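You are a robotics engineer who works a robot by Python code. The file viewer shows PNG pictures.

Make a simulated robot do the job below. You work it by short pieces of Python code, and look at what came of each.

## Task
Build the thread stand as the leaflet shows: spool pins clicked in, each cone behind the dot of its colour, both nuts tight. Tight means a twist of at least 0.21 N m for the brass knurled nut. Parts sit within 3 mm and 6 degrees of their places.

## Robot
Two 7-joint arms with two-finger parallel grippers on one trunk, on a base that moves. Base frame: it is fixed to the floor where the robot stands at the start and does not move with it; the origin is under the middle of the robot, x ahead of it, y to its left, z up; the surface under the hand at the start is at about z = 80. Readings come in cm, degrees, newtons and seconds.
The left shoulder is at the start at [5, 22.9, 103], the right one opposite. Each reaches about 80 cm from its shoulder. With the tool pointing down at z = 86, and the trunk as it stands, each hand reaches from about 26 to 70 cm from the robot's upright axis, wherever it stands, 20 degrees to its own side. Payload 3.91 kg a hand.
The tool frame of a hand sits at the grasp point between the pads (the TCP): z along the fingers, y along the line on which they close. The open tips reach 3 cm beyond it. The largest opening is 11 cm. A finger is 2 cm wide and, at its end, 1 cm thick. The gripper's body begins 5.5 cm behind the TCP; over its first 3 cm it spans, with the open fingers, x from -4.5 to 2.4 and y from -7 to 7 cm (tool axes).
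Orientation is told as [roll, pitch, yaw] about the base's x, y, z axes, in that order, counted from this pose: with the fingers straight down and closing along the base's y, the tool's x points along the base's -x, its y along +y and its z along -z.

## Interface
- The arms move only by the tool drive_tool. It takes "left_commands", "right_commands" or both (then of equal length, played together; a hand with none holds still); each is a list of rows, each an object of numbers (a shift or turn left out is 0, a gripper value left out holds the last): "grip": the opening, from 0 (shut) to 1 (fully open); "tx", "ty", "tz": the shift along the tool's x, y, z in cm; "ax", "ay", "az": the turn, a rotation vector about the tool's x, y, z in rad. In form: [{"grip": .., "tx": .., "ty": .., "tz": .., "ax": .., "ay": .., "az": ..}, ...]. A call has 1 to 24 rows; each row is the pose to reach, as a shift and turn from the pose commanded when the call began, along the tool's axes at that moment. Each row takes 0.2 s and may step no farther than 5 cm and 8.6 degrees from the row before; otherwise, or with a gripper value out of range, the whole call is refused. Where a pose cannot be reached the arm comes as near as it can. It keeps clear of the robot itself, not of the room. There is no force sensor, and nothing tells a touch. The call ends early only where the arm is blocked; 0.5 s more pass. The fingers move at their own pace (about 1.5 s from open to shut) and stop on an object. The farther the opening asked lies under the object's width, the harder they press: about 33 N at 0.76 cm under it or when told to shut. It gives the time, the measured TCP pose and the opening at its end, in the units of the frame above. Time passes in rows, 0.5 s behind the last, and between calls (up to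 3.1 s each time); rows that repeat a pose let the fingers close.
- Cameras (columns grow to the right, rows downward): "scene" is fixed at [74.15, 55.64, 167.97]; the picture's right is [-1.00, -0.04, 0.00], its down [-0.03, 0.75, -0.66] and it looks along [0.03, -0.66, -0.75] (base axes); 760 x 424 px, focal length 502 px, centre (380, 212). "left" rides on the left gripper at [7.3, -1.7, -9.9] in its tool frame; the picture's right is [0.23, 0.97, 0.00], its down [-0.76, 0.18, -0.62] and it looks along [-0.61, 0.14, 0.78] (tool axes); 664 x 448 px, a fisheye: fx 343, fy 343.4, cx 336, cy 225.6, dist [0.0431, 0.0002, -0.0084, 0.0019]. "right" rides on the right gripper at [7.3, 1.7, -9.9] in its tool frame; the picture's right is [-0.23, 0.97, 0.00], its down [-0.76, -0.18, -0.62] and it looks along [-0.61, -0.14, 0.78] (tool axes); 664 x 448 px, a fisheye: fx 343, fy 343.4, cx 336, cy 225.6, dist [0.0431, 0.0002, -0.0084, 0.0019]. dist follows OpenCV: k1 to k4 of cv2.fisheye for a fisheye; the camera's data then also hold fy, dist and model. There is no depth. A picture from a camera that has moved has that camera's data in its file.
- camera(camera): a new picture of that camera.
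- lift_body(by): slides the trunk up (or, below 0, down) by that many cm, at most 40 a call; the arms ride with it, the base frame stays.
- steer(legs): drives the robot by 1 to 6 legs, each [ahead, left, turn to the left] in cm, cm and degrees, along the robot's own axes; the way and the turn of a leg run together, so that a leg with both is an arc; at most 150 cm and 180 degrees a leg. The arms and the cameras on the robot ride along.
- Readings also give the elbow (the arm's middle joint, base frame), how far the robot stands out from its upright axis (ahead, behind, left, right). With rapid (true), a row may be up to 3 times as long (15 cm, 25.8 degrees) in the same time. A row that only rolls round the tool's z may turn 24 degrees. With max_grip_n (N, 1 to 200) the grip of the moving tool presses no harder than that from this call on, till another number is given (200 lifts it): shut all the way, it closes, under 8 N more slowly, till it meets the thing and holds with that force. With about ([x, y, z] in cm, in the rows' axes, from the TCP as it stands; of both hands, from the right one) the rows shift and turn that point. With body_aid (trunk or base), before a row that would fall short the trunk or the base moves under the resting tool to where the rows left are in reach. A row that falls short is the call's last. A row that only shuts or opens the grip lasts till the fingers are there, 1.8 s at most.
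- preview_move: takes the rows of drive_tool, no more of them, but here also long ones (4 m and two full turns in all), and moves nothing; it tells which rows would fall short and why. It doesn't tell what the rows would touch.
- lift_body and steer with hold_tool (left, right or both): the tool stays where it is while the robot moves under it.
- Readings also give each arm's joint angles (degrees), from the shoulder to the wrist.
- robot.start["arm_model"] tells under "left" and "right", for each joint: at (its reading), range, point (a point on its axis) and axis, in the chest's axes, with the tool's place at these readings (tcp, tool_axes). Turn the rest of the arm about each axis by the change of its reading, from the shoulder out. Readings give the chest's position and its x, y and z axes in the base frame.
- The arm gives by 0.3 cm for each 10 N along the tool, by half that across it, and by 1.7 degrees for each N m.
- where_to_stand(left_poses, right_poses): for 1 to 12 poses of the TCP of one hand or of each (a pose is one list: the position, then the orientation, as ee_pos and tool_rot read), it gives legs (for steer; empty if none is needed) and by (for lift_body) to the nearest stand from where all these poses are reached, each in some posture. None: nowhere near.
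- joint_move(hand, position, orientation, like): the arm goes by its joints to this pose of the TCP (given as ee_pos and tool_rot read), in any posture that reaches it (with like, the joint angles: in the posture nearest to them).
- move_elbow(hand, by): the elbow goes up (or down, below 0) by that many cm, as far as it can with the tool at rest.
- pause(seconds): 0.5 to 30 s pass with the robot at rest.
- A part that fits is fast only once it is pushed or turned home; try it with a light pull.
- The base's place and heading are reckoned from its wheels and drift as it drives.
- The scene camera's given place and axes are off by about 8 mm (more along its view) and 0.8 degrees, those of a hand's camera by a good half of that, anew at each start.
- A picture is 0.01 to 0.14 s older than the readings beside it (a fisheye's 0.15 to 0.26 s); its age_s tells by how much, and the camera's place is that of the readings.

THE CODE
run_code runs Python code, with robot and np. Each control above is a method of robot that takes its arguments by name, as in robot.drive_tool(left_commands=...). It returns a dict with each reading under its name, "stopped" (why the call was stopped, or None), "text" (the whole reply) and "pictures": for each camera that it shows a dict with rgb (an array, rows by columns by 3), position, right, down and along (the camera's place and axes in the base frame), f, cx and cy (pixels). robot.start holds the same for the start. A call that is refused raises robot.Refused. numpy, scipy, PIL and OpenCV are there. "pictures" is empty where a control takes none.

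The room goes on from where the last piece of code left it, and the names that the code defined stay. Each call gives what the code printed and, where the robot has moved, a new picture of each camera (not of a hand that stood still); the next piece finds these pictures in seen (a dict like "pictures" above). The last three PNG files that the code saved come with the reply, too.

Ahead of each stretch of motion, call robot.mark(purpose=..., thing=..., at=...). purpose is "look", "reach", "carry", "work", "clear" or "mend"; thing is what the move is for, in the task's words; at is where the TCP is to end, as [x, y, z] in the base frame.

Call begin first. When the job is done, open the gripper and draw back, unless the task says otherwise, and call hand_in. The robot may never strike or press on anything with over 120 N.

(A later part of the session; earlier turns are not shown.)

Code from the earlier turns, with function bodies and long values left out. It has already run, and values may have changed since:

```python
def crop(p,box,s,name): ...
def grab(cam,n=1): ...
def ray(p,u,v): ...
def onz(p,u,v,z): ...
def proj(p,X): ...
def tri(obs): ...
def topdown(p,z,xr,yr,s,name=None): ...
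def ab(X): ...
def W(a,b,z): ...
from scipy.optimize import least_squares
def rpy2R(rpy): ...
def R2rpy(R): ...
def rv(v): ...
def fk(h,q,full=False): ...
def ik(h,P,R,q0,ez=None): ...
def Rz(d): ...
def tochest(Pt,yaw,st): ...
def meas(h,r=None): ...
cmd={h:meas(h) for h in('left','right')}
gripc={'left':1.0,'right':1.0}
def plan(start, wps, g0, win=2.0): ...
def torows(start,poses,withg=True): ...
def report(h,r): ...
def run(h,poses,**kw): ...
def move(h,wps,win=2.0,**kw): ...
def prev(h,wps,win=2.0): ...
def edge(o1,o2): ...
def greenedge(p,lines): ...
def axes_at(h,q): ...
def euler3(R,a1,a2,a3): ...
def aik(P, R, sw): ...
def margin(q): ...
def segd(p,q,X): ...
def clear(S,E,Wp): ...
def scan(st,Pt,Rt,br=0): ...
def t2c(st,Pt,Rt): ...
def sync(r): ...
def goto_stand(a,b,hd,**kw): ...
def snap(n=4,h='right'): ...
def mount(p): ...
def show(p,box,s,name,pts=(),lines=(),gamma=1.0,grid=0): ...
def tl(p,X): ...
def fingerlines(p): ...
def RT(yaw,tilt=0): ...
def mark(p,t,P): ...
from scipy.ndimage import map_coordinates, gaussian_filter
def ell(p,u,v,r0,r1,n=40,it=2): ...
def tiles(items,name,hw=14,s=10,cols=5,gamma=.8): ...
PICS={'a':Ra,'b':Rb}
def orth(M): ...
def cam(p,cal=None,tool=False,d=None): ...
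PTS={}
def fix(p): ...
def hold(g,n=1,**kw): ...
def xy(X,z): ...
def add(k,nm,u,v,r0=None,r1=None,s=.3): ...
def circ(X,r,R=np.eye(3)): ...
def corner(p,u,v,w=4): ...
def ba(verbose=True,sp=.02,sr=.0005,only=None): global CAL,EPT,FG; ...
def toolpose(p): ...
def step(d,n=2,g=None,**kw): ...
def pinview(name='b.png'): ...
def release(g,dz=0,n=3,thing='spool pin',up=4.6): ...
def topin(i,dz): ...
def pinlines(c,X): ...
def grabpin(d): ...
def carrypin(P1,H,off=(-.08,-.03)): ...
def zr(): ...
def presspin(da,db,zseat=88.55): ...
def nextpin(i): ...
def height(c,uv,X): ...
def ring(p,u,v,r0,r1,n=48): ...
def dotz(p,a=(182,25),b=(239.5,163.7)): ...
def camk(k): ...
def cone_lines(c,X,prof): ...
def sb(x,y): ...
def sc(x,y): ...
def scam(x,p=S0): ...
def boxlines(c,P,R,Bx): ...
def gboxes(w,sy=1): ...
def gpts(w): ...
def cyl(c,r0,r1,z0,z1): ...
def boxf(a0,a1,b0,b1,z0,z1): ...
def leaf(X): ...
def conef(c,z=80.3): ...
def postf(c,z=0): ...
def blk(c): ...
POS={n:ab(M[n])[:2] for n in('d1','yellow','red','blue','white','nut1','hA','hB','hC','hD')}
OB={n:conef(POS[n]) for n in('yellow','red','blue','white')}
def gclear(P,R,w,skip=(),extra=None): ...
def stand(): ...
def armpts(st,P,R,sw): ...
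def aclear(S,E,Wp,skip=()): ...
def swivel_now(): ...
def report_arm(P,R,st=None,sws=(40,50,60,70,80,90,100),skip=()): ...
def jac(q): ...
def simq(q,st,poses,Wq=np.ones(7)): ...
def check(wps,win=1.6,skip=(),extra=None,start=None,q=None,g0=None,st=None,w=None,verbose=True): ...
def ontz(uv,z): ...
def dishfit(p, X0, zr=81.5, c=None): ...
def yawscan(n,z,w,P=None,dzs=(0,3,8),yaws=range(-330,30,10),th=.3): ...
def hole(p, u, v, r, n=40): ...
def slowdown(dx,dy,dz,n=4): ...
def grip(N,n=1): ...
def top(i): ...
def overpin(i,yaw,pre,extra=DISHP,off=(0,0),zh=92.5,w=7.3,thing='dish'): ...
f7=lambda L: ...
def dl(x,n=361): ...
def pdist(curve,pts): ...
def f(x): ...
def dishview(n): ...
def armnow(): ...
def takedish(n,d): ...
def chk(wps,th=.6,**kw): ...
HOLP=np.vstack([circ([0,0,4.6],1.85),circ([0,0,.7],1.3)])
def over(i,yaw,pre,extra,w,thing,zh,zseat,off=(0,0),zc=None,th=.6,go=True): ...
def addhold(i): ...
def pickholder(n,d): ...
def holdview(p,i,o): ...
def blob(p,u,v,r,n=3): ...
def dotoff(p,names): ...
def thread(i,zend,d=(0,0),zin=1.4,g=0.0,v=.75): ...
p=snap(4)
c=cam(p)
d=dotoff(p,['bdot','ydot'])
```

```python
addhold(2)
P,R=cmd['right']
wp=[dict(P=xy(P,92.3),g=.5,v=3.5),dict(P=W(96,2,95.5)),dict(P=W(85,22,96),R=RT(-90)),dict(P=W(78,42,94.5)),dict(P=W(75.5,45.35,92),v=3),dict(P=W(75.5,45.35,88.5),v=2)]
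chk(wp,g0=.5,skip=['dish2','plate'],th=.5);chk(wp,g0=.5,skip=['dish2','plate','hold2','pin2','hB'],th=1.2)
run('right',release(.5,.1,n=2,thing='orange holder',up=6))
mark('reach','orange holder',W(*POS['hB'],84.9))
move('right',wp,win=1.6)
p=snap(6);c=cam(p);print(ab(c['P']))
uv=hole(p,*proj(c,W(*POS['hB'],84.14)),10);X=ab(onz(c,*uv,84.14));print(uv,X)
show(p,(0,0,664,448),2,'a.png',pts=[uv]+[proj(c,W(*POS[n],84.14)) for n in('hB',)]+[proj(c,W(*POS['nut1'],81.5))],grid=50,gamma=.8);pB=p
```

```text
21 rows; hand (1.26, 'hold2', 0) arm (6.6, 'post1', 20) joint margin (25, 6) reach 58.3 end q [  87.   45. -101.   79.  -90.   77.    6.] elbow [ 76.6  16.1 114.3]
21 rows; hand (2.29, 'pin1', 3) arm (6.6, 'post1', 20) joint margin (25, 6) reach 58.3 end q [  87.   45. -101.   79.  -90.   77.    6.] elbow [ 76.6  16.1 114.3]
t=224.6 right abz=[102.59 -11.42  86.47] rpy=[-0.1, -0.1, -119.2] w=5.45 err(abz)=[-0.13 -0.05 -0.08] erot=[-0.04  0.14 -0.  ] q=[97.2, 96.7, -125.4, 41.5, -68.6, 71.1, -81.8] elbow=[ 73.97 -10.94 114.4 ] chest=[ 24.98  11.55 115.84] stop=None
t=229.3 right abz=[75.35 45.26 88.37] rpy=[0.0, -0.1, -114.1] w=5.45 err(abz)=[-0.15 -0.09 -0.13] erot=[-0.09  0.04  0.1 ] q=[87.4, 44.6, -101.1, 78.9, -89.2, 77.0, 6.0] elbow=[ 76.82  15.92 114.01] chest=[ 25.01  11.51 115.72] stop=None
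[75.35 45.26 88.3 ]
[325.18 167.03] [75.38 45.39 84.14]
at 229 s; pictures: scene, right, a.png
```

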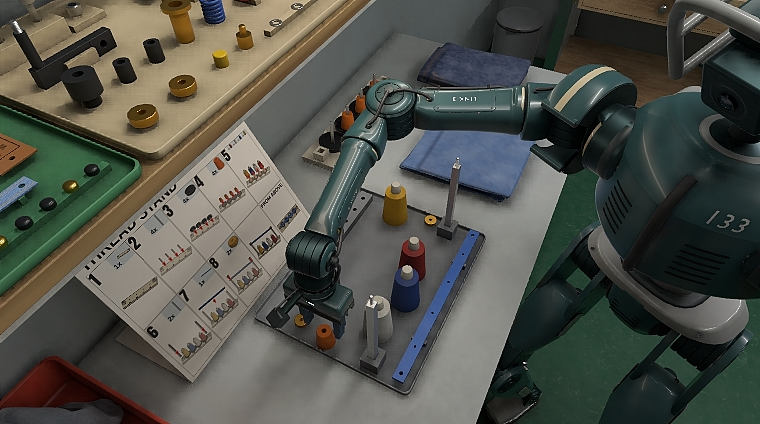

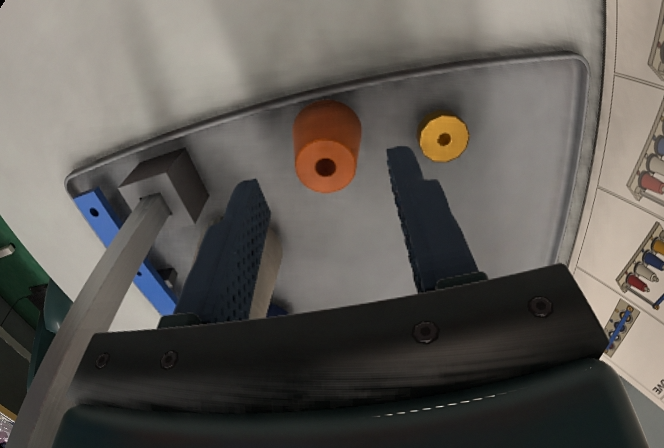

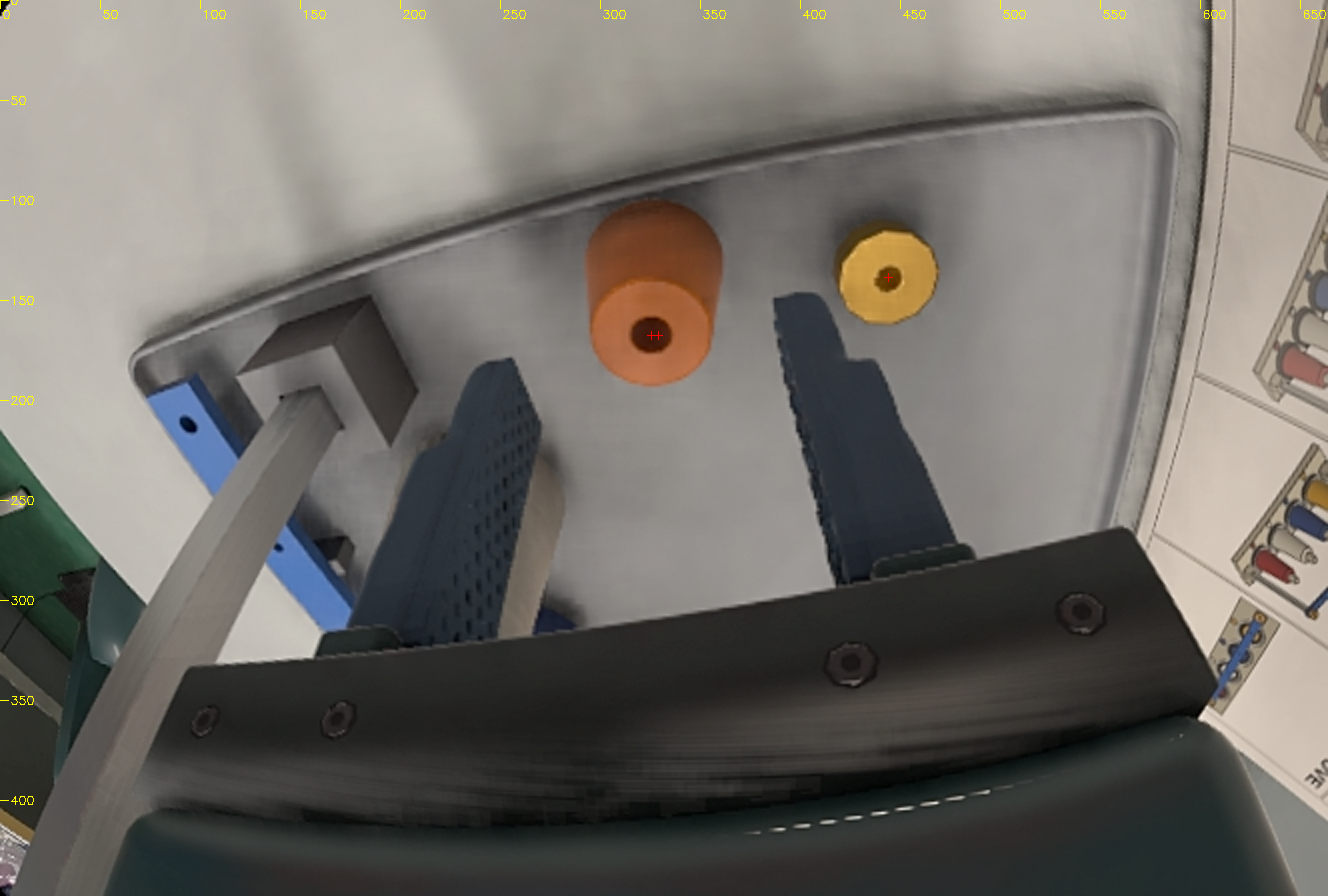

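```python
pB['ep']=4;PICS['hB']=pB
print(gclear(W(75.4,45.4,84.9),RT(-90),5.45,skip=['hB','rim','nut1']))
w,zg,o=pickholder('hB',(.03,.12))
pB2=snap(4);pB2['ep']=4;PICS['hB2']=pB2
P,R=cmd['right']
pre=[dict(P=xy(P,90),v=3),dict(P=W(79,41,95.5)),dict(P=W(86,22,96.5)),dict(P=W(98,3,97))]
p,c=over(1,-95,pre,HOLP,w,'orange holder',94.0,86.3,off=o[:2]+np.array([-.15,0]))
holdview(p,1,o)
d=dotoff(p,['ydot'])
print('pin top',ab(top(1))+d,'holder bottom',ab(c['P']+c['R']@[o[0],o[1],4.7]))
```

```text
(2.77, 'white')
t=230.4 right abz=[75.39 45.41 85.  ] rpy=[-0.1, -0.1, -114.1] w=5.45 err(abz)=[-0.14 -0.06 -0.05] erot=[-0.05  0.13  0.1 ] q=[83.7, 43.1, -101.7, 76.2, -90.6, 73.4, 5.2] elbow=[ 75.93  16.6  112.54] chest=[ 25.02  11.52 115.72] stop=None
t=231.6 right abz=[75.4  45.41 84.98] rpy=[-0.1, -0.1, -114.1] w=3.24 err(abz)=[-0.13 -0.06 -0.07] erot=[-0.05  0.13  0.1 ] q=[83.6, 43.1, -101.7, 76.2, -90.6, 73.4, 5.2] elbow=[ 75.93  16.6  112.54] chest=[ 25.01  11.51 115.72] stop=None
3.24 84.84816633344134 [322.32 213.76] [ 0.06 -0.02  0.71]
20 rows; hand (2.3, 'nut1', 0) arm (5.8, 'post1', 0) joint margin (23, 12) reach 55.9 end q [  98.   98. -102.   56.  -89.   86.  -66.] elbow [ 73.8 -11.5 115. ]
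t=235.9 right abz=[102.61  -3.71  93.93] rpy=[-0.4, -0.1, -119.4] w=3.24 err(abz)=[-0.09 -0.19 -0.07] erot=[ 0.11  0.4  -0.2 ] q=[95.4, 97.8, -100.3, 55.2, -87.7, 85.8, -65.8] elbow=[ 73.86 -11.74 115.03] chest=[ 24.89  11.57 115.76] stop=None
[102.6   -3.71  93.85]
[322.12 213.48] [ 0.07 -0.02  0.71]
ydot [259.63 128.33] 291 432 [-0.02  0.13]
pin top [102.65  -3.48  88.62] holder bottom [102.57  -3.65  89.15]
at 236 s; pictures: scene, right, a.png, b.png
```

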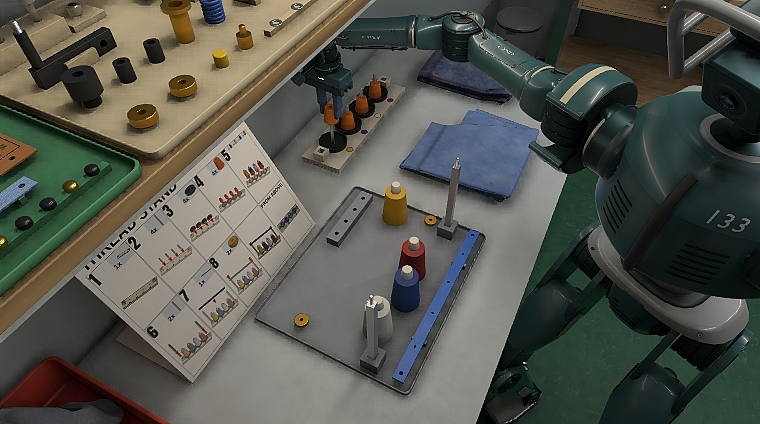

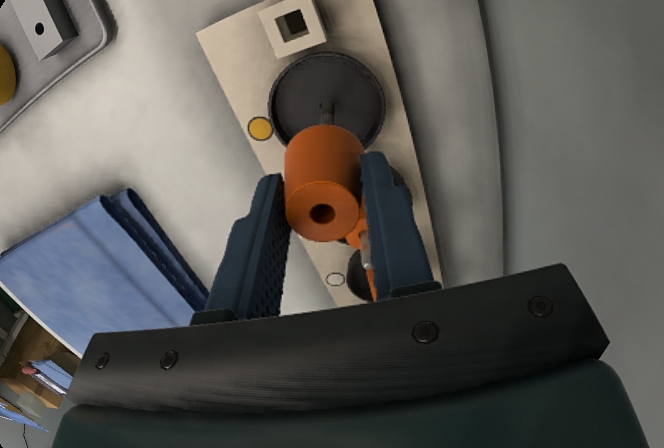

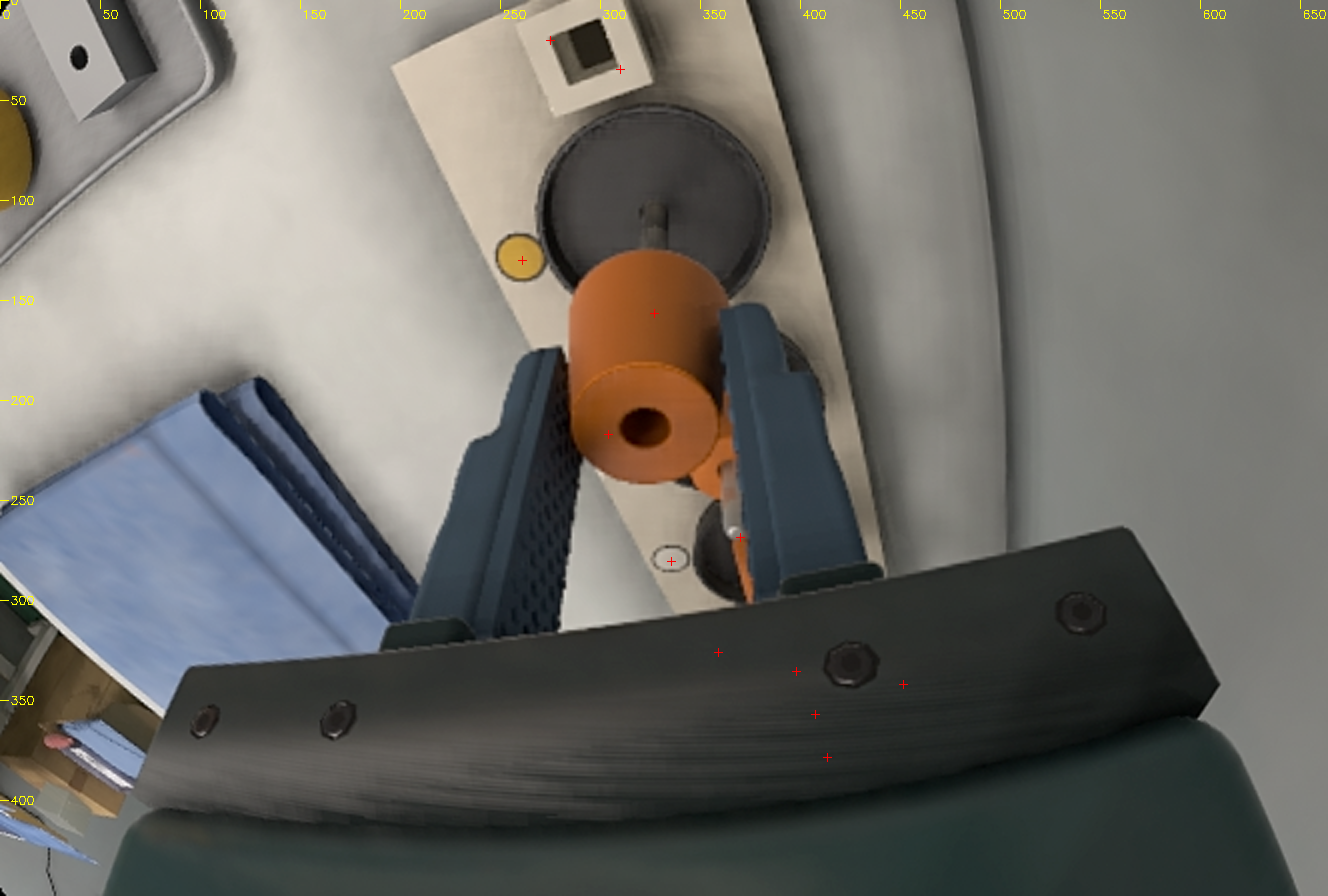

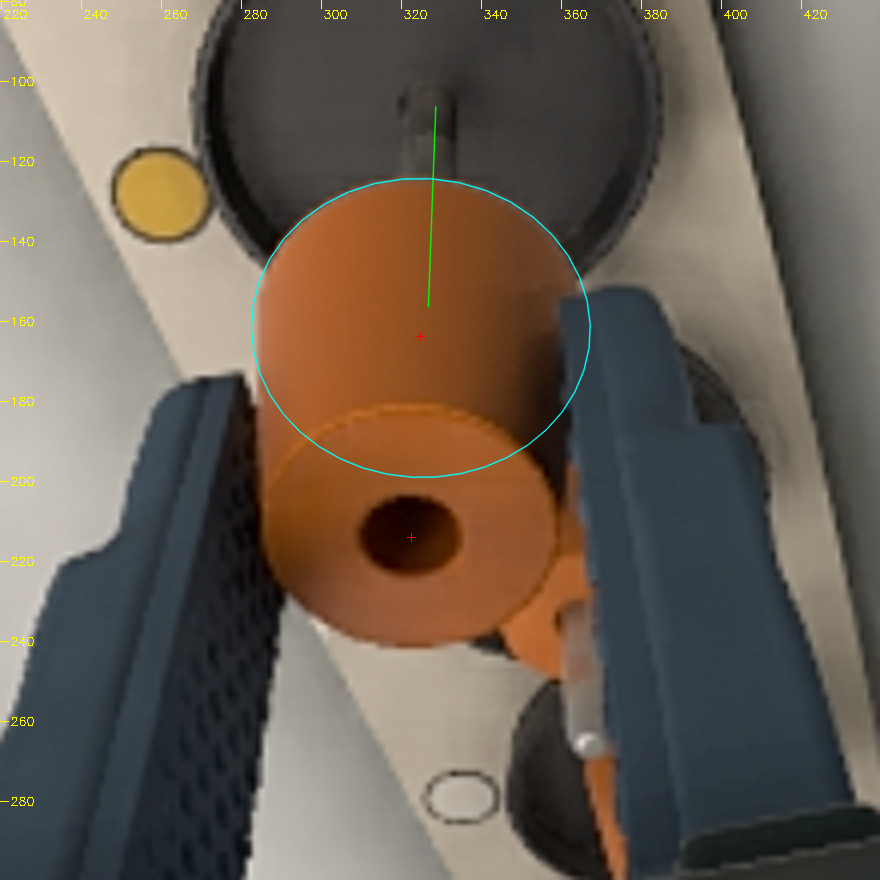

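```python
thread(1,86.4,d=(.03,.16),zin=1.6,v=1.0)
p=snap(4);c=cam(p);print(ab(c['P']))
show(p,(180,60,480,330),3,'a.png',grid=20,gamma=.8)
d=dotoff(p,['ydot'])
addhold(1)
for n in ['yellow','blue','white','red']:
    yawscan(n,88.5,7.5,yaws=range(-200,10,10),dzs=(0,3,6,10),th=.7)
```

```text
t=237.0 right abz=[102.61  -3.43  92.24] rpy=[-0.3, 0.0, -119.4] w=3.24 err(abz)=[-0.11 -0.07 -0.16] erot=[ 0.15  0.26 -0.2 ] q=[93.8, 97.2, -102.9, 54.9, -85.1, 82.5, -65.8] elbow=[ 73.76 -11.01 115.16] chest=[ 24.89  11.57 115.76] stop=None
t=238.7 right abz=[102.51  -3.49  86.6 ] rpy=[0.2, 0.2, -119.3] w=3.21 err(abz)=[-0.19 -0.16  0.2 ] erot=[ 0.08 -0.27 -0.1 ] q=[87.2, 93.8, -112.7, 51.6, -73.2, 70.3, -68.2] elbow=[ 74.65  -9.52 115.01] chest=[ 24.92  11.64 115.76] stop=None
[102.53  -3.5   86.49]
ydot [234.25 189.97] 447 725 [-0.17  0.03]
yellow [(-200, 4.5, 'rim'), (-190, 4.5, 'rim'), (-180, 4.5, 'rim'), (-170, 4.5, 'rim'), (-160, 4.5, 'rim'), (-150, 4.5, 'rim'), (-140, 4.5, 'rim'), (-130, 4.38, 'rack'), (-120, 4.17, 'rack'), (-110, 4.05, 'rack'), (-100, 4.02, 'rack'), (-90, 4.08, 'rack'), (-80, 4.02, 'rack'), (-70, 4.05, 'rack'), (-60, 4.17, 'rack'), (-50, 4.38, 'rack'), (-40, 4.5, 'rim'), (-30, 4.5, 'rim'), (-20, 4.5, 'rim'), (-10, 3.32, 'post2'), (0, 2.08, 'post2')]
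blue [(-130, 0.8, 'red'), (-120, 1.61, 'red'), (-110, 2.37, 'red'), (-100, 3.03, 'red'), (-90, 3.23, 'bar'), (-80, 3.22, 'bar'), (-70, 3.23, 'bar'), (-60, 2.92, 'white'), (-50, 2.14, 'white'), (-40, 1.39, 'white'), (-30, 0.9, 'white')]
white [(-200, 0.82, 'blue'), (-120, 1.19, 'post1'), (-110, 2.09, 'post1'), (-100, 2.34, 'post1'), (-90, 1.51, 'post1'), (-30, 0.79, 'post1'), (-20, 0.82, 'blue')]
red [(-130, 0.8, 'blue'), (-120, 1.61, 'blue'), (-110, 2.37, 'blue'), (-100, 3.03, 'blue'), (-90, 3.71, 'blue'), (-80, 3.75, 'bar'), (-70, 3.77, 'bar'), (-60, 3.47, 'blue'), (-50, 2.8, 'blue'), (-40, 2.12, 'blue'), (-30, 1.32, 'blue')]
at 239 s; pictures: scene, right, a.png
```

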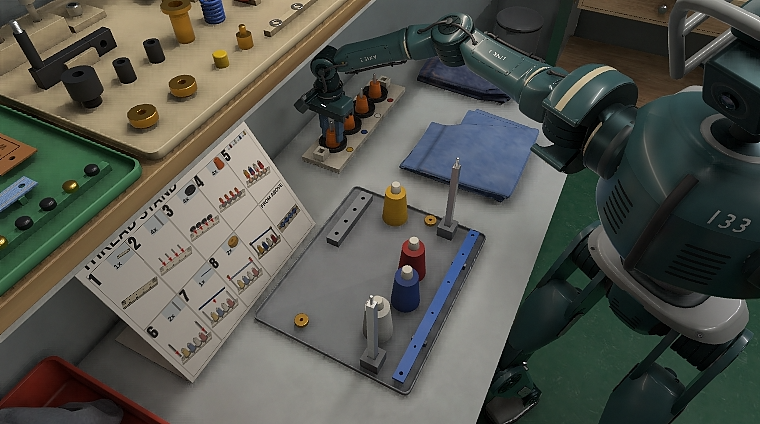

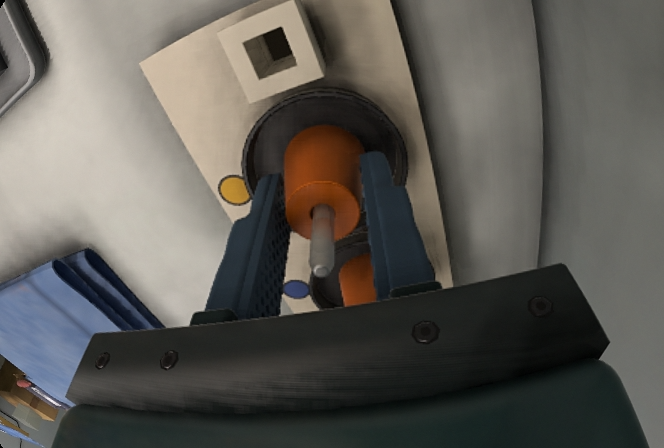

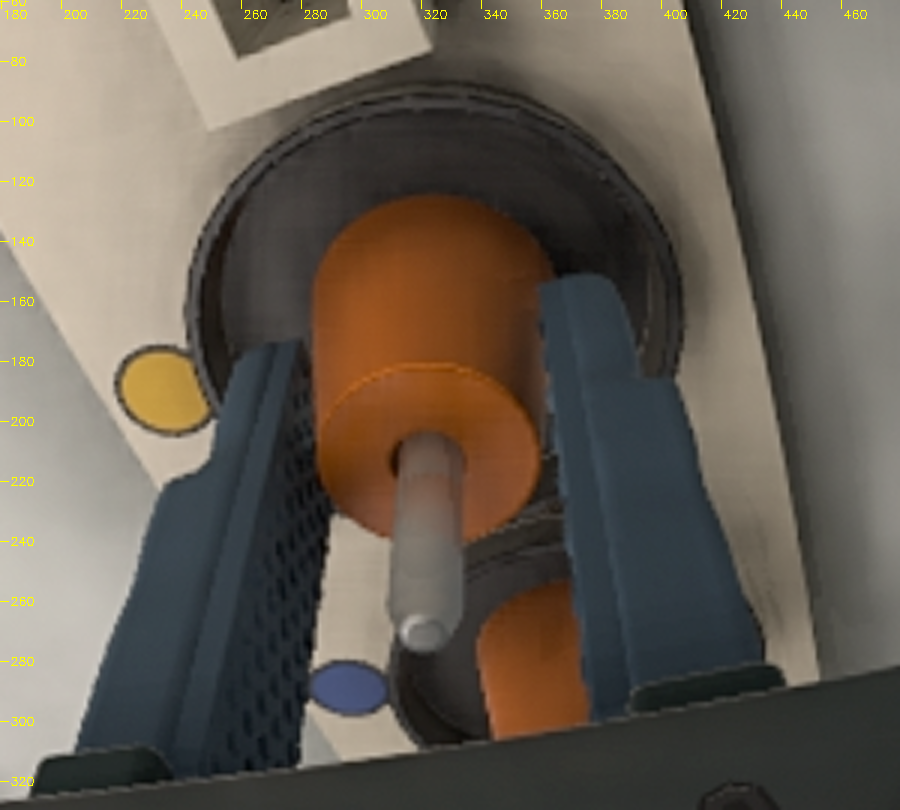

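```python
P,R=cmd['right']
wp=[dict(P=xy(P,92.3),g=.5,v=3.5),dict(P=W(95,1,96.5),g=.68),dict(P=W(*POS['yellow'],97),R=RT(-90)),dict(P=W(*POS['yellow'],93.3),v=2)]
chk(wp,g0=.5,skip=['dish1','plate'],th=.5);chk(wp,g0=.5,skip=['dish1','plate','hold1','pin1'],th=1.2)
run('right',release(.5,.1,n=2,thing='orange holder',up=6))
mark('reach','yellow cone',W(*POS['yellow'],89.5))
move('right',wp,win=1.6)
p=snap(6);c=cam(p);print(ab(c['P']))
CP=[(2.85,80.3),(2.2,89.3),(1.15,89.3),(.95,91.25)]
show(p,(0,0,664,448),2,'a.png',lines=cone_lines(c,W(*POS['yellow'],0),CP),grid=50,gamma=.8)
```

```text
13 rows; hand (1.23, 'hold1', 0) arm (7.0, 'wall', 0) joint margin (23, 7) reach 56.5 end q [ 92. 112. -99. 128. -95.  85. -12.] elbow [ 68.8 -17.5 115.2]
13 rows; hand (1.84, 'yellow', 12) arm (7.0, 'wall', 0) joint margin (23, 7) reach 56.5 end q [ 92. 112. -99. 128. -95.  85. -12.] elbow [ 68.8 -17.5 115.2]
t=239.4 right abz=[102.56  -3.41  86.31] rpy=[0.1, 0.2, -119.3] w=5.51 err(abz)=[-0.13 -0.08 -0.19] erot=[ 0.13 -0.18 -0.1 ] q=[87.1, 93.8, -112.8, 51.9, -73.2, 70.0, -68.1] elbow=[ 75.07 -10.11 115.04] chest=[ 24.93  11.56 115.71] stop=None
t=242.2 right abz=[76.88 11.11 93.11] rpy=[0.1, 0.0, -114.2] w=7.51 err(abz)=[-0.22 -0.09 -0.19] erot=[-0.04 -0.09 -0.  ] q=[95.3, 112.6, -101.4, 128.4, -95.7, 86.2, -12.0] elbow=[ 68.41 -17.86 114.19] chest=[ 25.06  11.54 115.63] stop=None
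[76.85 11.09 93.07]
at 242 s; pictures: scene, right, a.png
```

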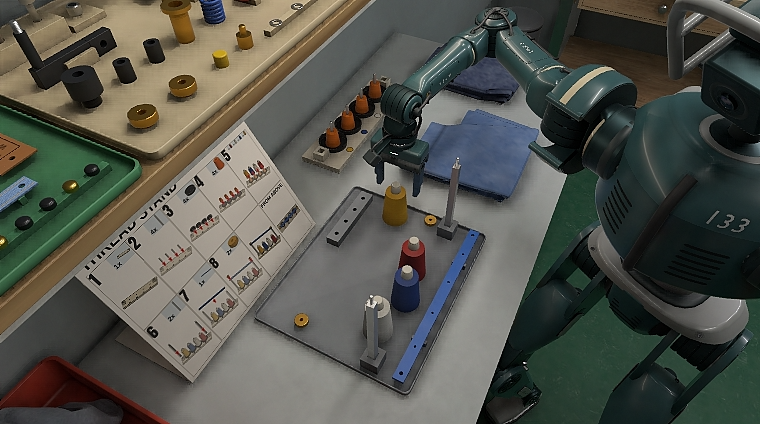

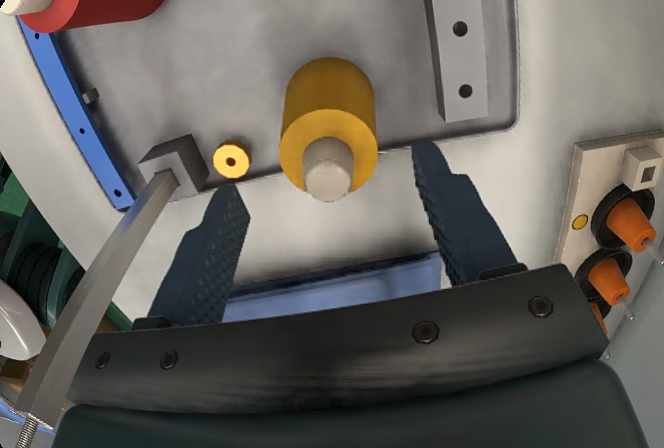

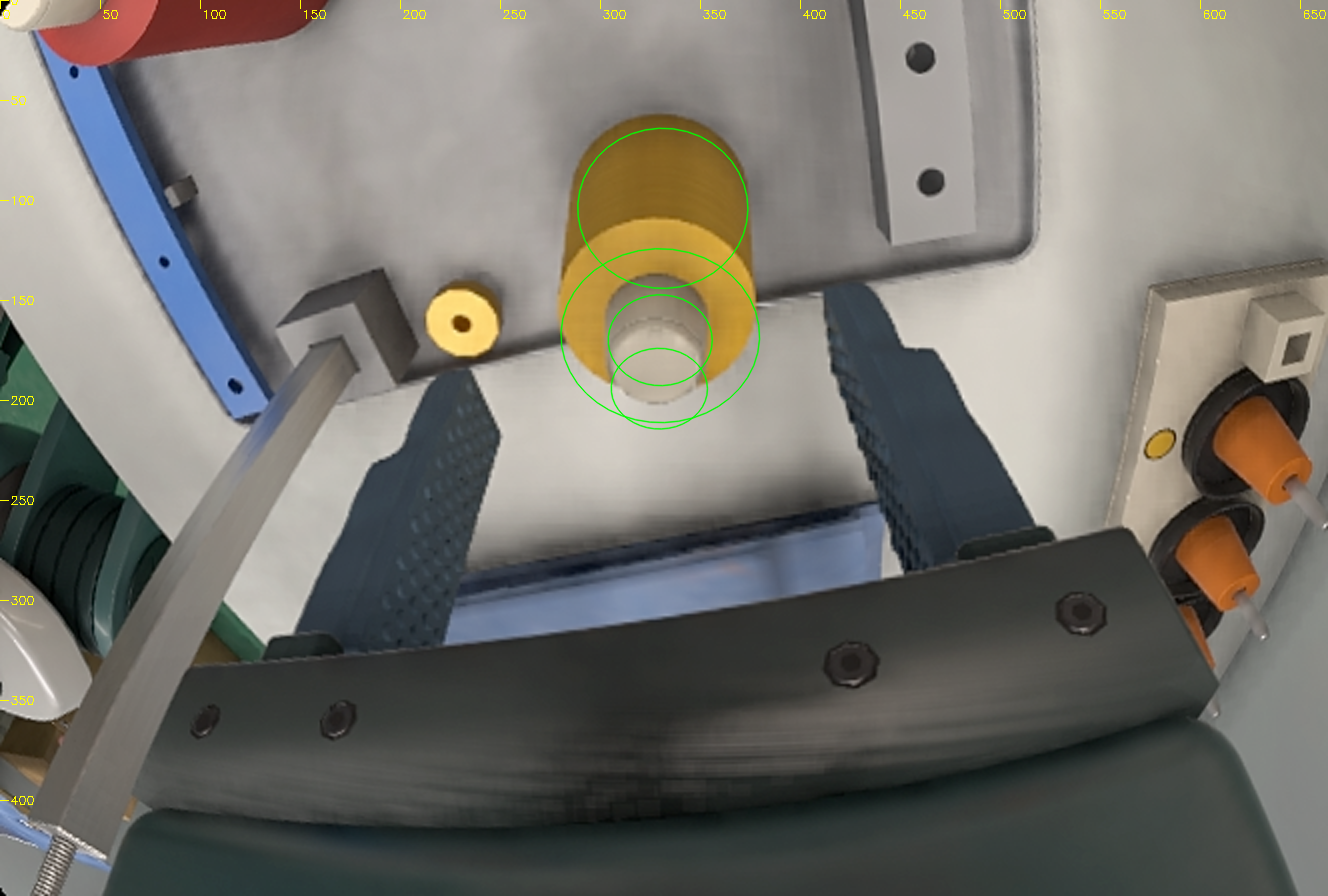

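```python
pY=p;pY['ep']=4;PICS['Y']=pY
def edgefit(p,c,curves,x0,prior=None,rng=(7,4,2.5,1.5),verbose=True):
    # curves(x)-> list of (Nx3 pts); search along image normals for the strongest colour edge
    im=p['rgb'].astype(float);x=np.array(x0,float)
    for R_ in rng:
        E=[];Nn=[];Wt=[]
        for X in curves(x):
            uv=proj(c,X);t=np.gradient(uv,axis=0);n=np.stack([t[:,1],-t[:,0]],1);n/=np.linalg.norm(n,axis=1,keepdims=True)
            s=np.arange(-R_-1.5,R_+1.5,.1);xs=uv[:,:1]+n[:,:1]*s;ys=uv[:,1:]+n[:,1:]*s
            C=np.stack([map_coordinates(im[...,j],[ys,xs],order=1,mode='nearest') for j in range(3)],-1)
            g=np.linalg.norm(np.gradient(gaussian_filter(C,(0,6,0)),axis=1),axis=2)[:,15:-15];i=g.argmax(1)+15;k=np.arange(len(uv))
            E.append(np.stack([xs[k,i],ys[k,i]],1));Nn.append(n);Wt.append(np.clip(g.max(1)/.8,0,1))
        E,Nn,Wt=np.vstack(E),np.vstack(Nn),np.concatenate(Wt)
        def f(x):
            r=((proj(c,np.vstack(curves(x)))-E)*Nn).sum(1)*Wt
            return r if prior is None else np.concatenate([r,prior(x)])
        s=least_squares(f,x,loss='cauchy',f_scale=.5);x=s.x
    if verbose: print('fit',x.round(2),'med res',np.median(np.abs(s.fun)).round(2))
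    return x,E
def arc(X,r,t0,t1,n=30): 
    t=np.radians(np.linspace(t0,t1,n));return np.array([X+W(r*np.cos(q),r*np.sin(q),0) for q in t])
def conecurves(x):
    a,b,rb,rs,zs,rc,rt,zt=x
    return [arc(W(a,b,80.25),rb,25,175),arc(W(a,b,zs),rs,-40,235,50),arc(W(a,b,zs),rc,30,170,20),arc(W(a,b,zt),rt,215,345,20)]
x,E=edgefit(p,c,conecurves,[77.05,11.7,2.9,2.2,88.9,1.15,.95,91.0],prior=lambda x:[(x[6]-1.0)*3])
show(p,(250,40,410,220),6,'a.png',lines=[proj(c,X) for X in conecurves(x)],pts=E[::3],grid=20,gamma=.8)
```

```text
fit [77.09 11.5   3.01  2.27 88.44  1.01  0.88 90.91] med res 0.2
at 242 s; pictures: a.png
```

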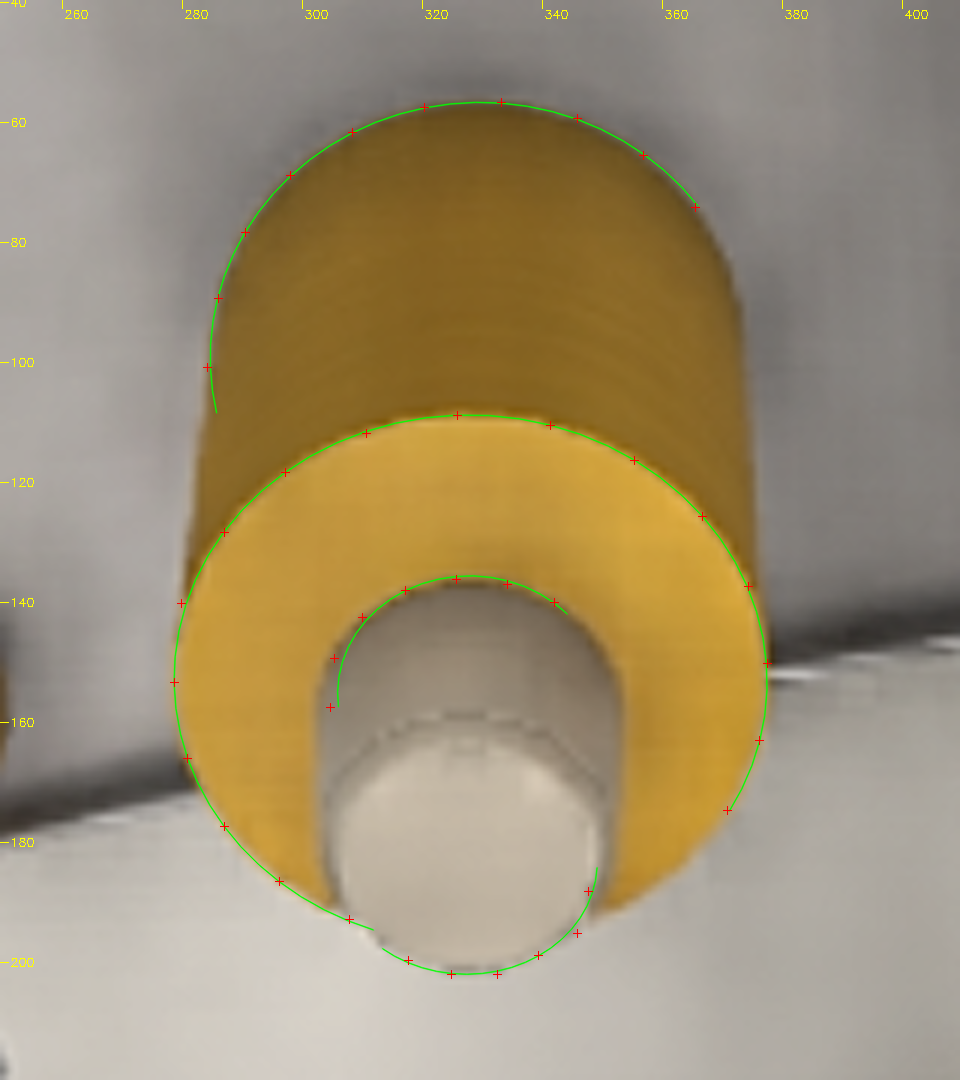

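```python
def pickcone(n,d,zc=89.0,N=25):
    P,R=cmd['right'];P1=P+W(*d,0);e0=zr()-P[2]
    zs=np.linspace(P[2],zc+.4,4)[1:]
    run('right',[(xy(P1,z),R,gripc['right']) for z in [*zs,zc]])
    if zr()-zc-e0>.4: raise RuntimeError('blocked')
    w=grip(N);p=snap(6);print(w,ab(cam(p)['P']));OB.pop(n);return w,p
w,p=pickcone('yellow',(.24,.4));c=cam(p);pY2=p
x2,E=edgefit(p,c,conecurves,x,prior=lambda y:(y-x)[2:]*10,rng=(5,3,2))
show(p,(220,60,440,300),4,'a.png',lines=[proj(c,X) for X in conecurves(x2)]+[(proj(c,X),(255,0,255)) for X in conecurves(x)],grid=20,gamma=.8)
```

```text
t=243.5 right abz=[77.08 11.48 88.88] rpy=[0.1, 0.0, -114.2] w=7.51 err(abz)=[-0.26 -0.12 -0.12] erot=[-0.04 -0.09 -0.  ] q=[94.5, 110.3, -110.2, 125.8, -100.8, 78.0, -11.2] elbow=[ 69.83 -16.88 114.98] chest=[ 25.05  11.6  115.85] stop=None
t=244.8 right abz=[77.09 11.48 88.86] rpy=[0.2, 0.0, -114.2] w=4.89 err(abz)=[-0.25 -0.12 -0.14] erot=[-0.08 -0.18 -0.  ] q=[94.5, 110.3, -110.3, 125.8, -100.9, 78.0, -11.2] elbow=[ 69.83 -16.88 114.98] chest=[ 25.06  11.6  115.85] stop=None
4.89 [77.17 11.48 88.76]
fit [77.1  11.41  3.06  2.32 88.67  0.92  0.98 91.05] med res 0.22
at 245 s; pictures: scene, right, a.png
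```

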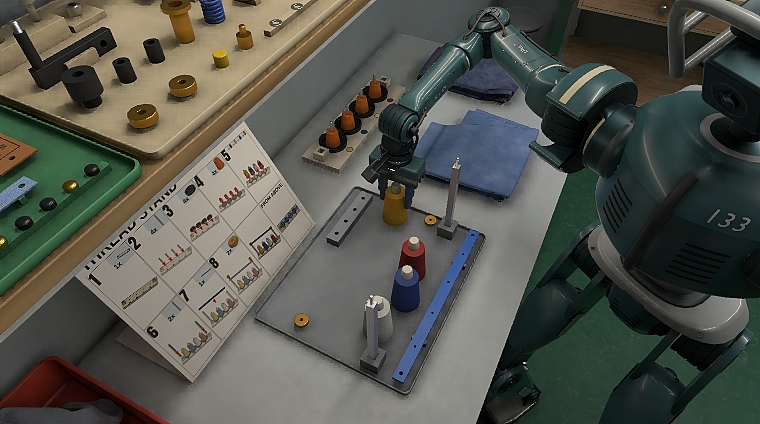

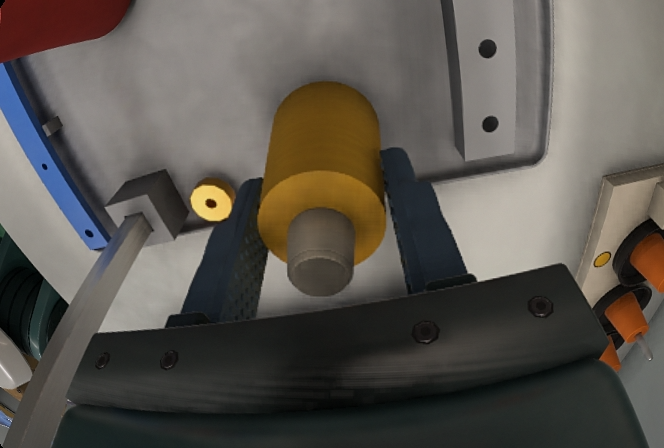

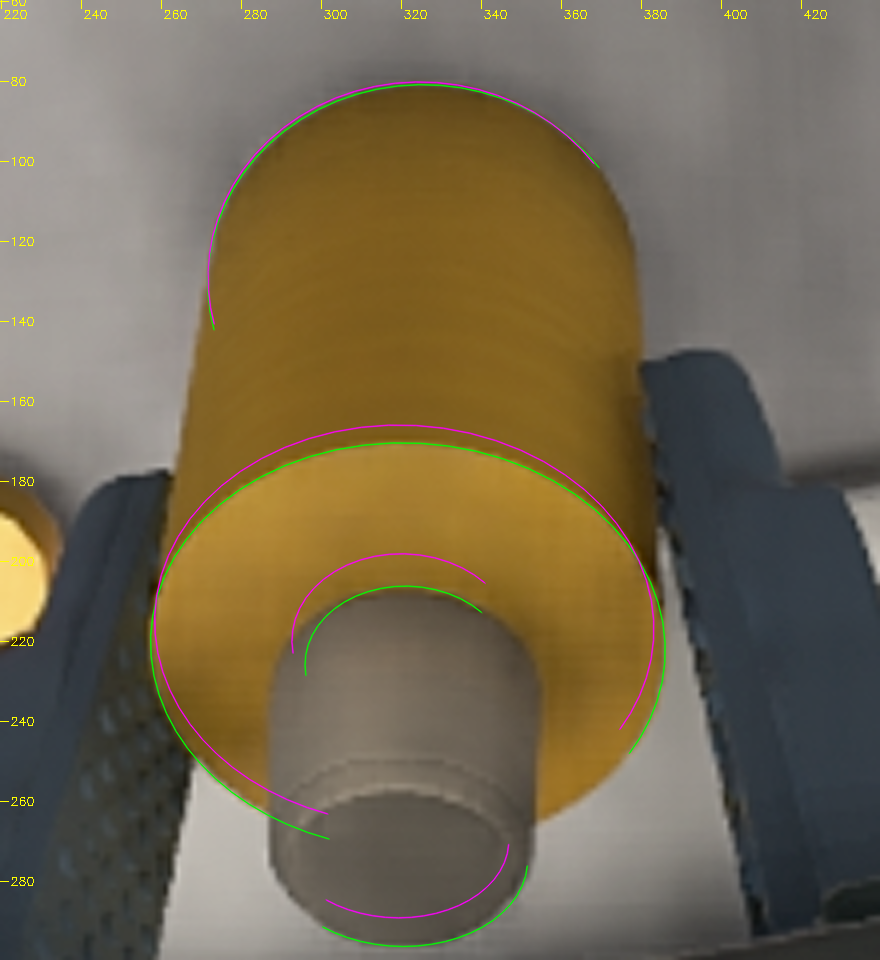

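```python
CONP=np.vstack([circ([0,0,8.55],3.05),circ([0,0,6],2.85),circ([0,0,3],2.6),circ([0,0,.1],2.3),circ([0,0,8.55],1.5)])
P,R=cmd['right']
pre=[dict(P=xy(P,92),v=2.5),dict(P=W(83,9,97.5)),dict(P=W(94,0,99.3))]
p,c=over(1,-95,pre,CONP,w,'yellow cone',98.0,90.4,off=(-.05-.25,-.05),zc=99.3,th=.01)
ct=cam(p,tool=True)
show(p,(180,0,480,300),3,'b.png',lines=[(proj(cam(pY2,tool=True),(X-cam(pY2)['P'])@cam(pY2)['R']),(255,0,255)) for X in conecurves(x2)],grid=20,gamma=.8)
d=dotoff(p,['ydot'])
print('pin top',ab(top(1))+d,'cone bottom',ab(c['P']+c['R']@[-.05,0,8.5]))
```

```text
12 rows; hand (3.62, 'rack', 1) arm (7.0, 'wall', 10) joint margin (17, 6) reach 55.8 end q [ 99.  98. -94.  56. -94.  93. -65.] elbow [ 73.8 -11.4 115.4]
t=247.6 right abz=[102.57  -3.39  97.96] rpy=[0.2, -0.1, -119.3] w=4.89 err(abz)=[-0.17 -0.08 -0.04] erot=[-0.18 -0.13 -0.1 ] q=[97.0, 98.0, -92.7, 56.1, -93.3, 92.9, -65.1] elbow=[ 73.96 -11.55 115.46] chest=[ 25.07  11.6  115.89] stop=None
[102.63  -3.44  97.91]
ydot [269.62 113.25] 266 332 [0.01 0.05]
pin top [102.68  -3.56  88.62] cone bottom [102.65  -3.49  89.41]
at 248 s; pictures: scene, right, a.png, b.png
```

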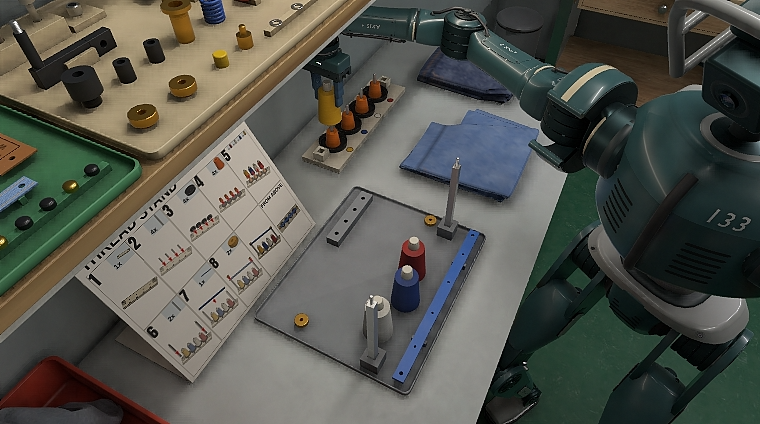

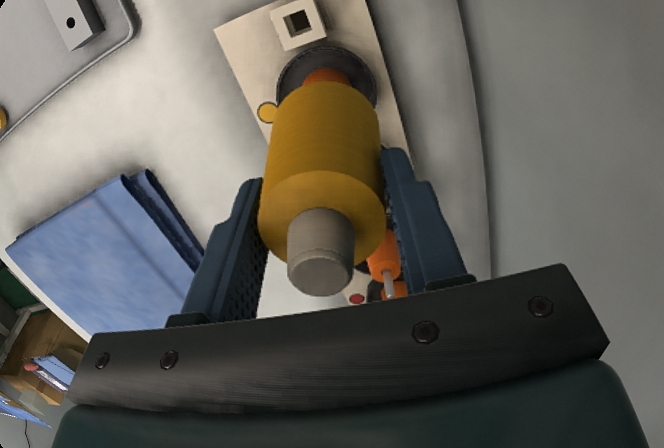

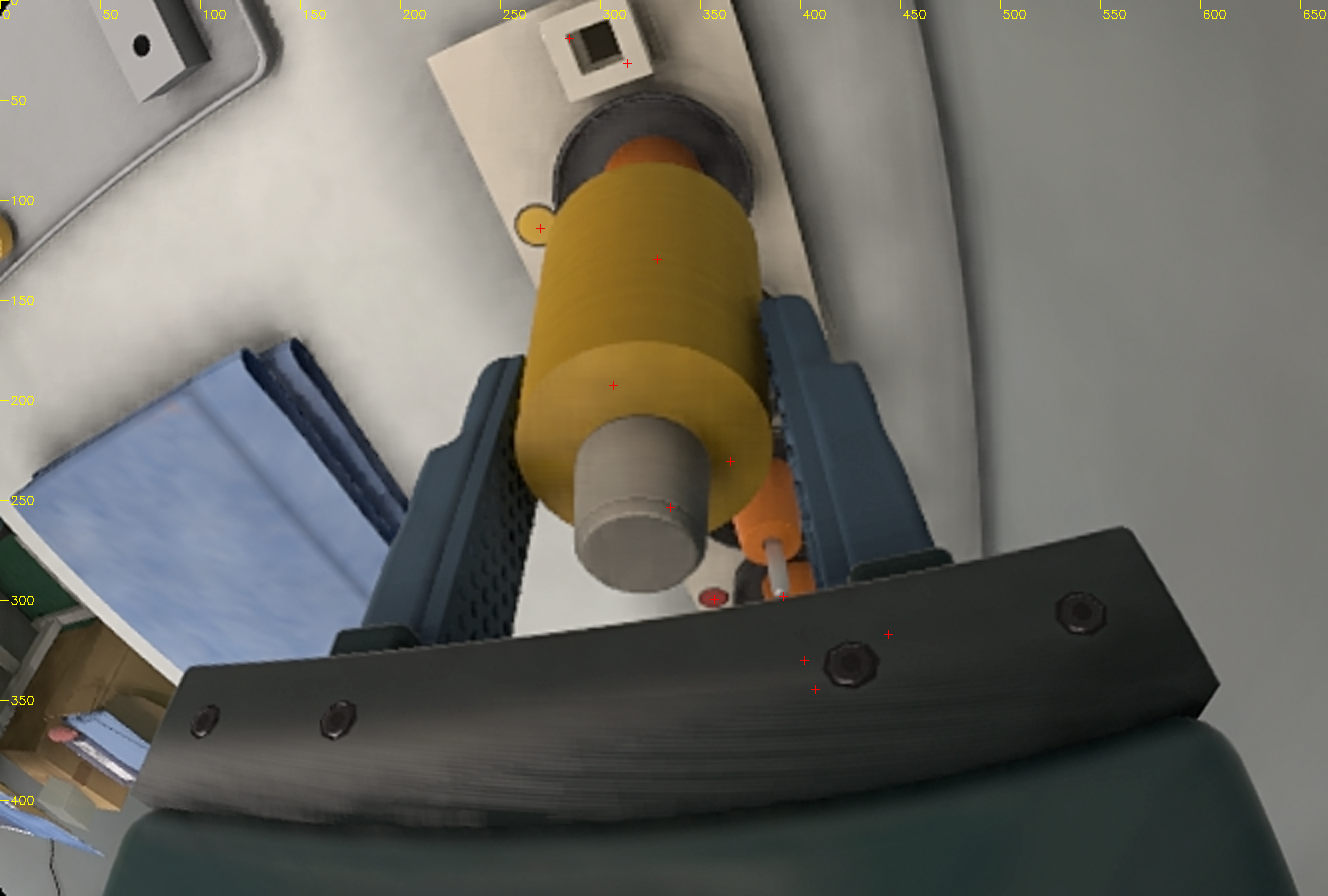

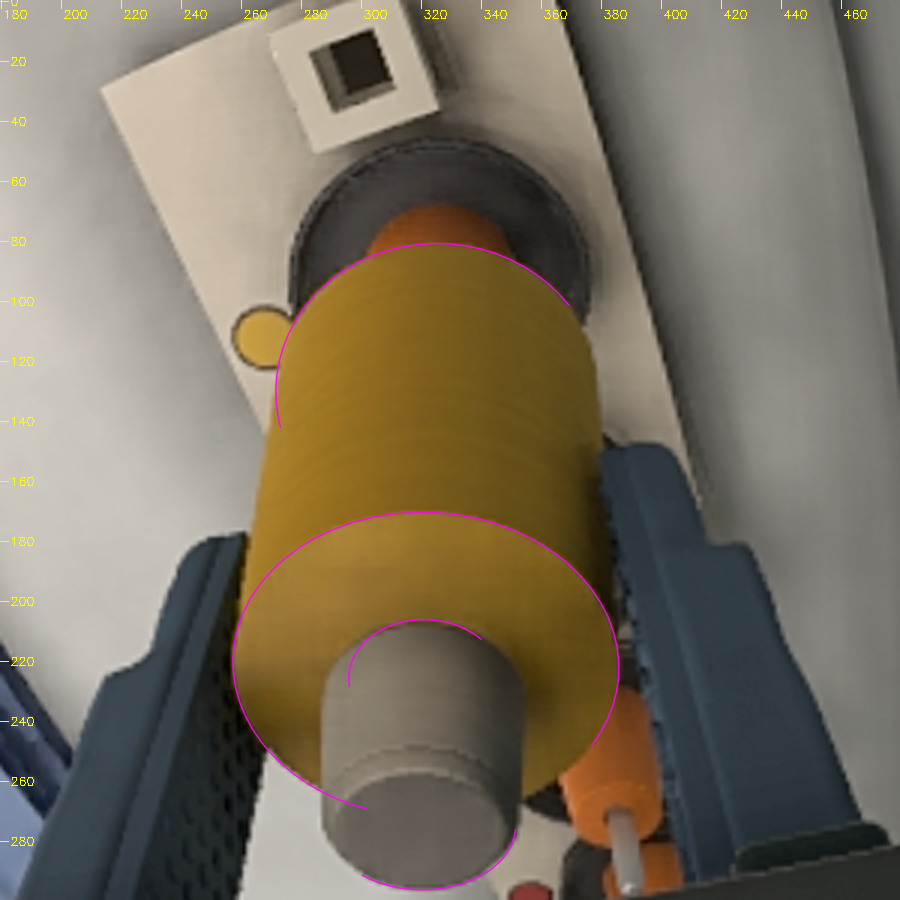

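```python
P,R=cmd['right'];e0=zr()-P[2];P1=P+W(-.05,.03,0)
run('right',[(xy(P1,z),R,0) for z in(97,95.7,94.5,93.4,92.6,92.0)])
e=zr()-cmd['right'][0][2]-e0;print(e)
if e<.3:
    run('right',[(xy(P1,z),R,0) for z in(91.5,91.1,90.8)]);e=zr()-cmd['right'][0][2]-e0;print(e)
if e<.3:
    run('right',[(xy(P1,z),R,0) for z in(90.5,90.3)]);e=zr()-cmd['right'][0][2]-e0;print(e)
p=snap(4);c=cam(p)
show(p,(180,0,480,300),3,'b.png',lines=[(proj(cam(pY2,tool=True),(X-cam(pY2)['P'])@cam(pY2)['R']),(255,0,255)) for X in conecurves(x2)],grid=20,gamma=.8)
ps=grab('scene',6);show(ps,(290,60,420,180),7,'a.png',gamma=.8)
```

```text
t=249.1 right abz=[102.55  -3.37  91.82] rpy=[0.1, -0.1, -119.5] w=4.89 err(abz)=[-0.14 -0.08 -0.18] erot=[-0.14 -0.04 -0.3 ] q=[91.4, 97.2, -102.4, 55.4, -84.0, 80.8, -65.4] elbow=[ 73.98 -11.03 115.28] chest=[ 25.06  11.59 115.89] stop=None
-0.14000000000000057
t=250.1 right abz=[102.66  -3.47  90.58] rpy=[0.1, -0.1, -119.5] w=4.89 err(abz)=[-0.03 -0.19 -0.22] erot=[-0.14 -0.04 -0.3 ] q=[90.2, 96.6, -104.3, 54.8, -81.9, 78.5, -65.8] elbow=[ 74.17 -11.13 115.61] chest=[ 25.07  11.6  115.89] stop=None
-0.1799999999999926
t=250.6 right abz=[102.57  -3.24  90.58] rpy=[0.1, -0.1, -119.5] w=4.89 err(abz)=[-0.12  0.04  0.28] erot=[-0.14 -0.04 -0.3 ] q=[89.9, 96.3, -104.8, 54.4, -81.3, 77.9, -66.0] elbow=[ 74.1  -10.97 115.12] chest=[ 25.    11.61 115.9 ] stop=None
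0.3200000000000074
at 251 s; pictures: scene, right, b.png, a.png
```

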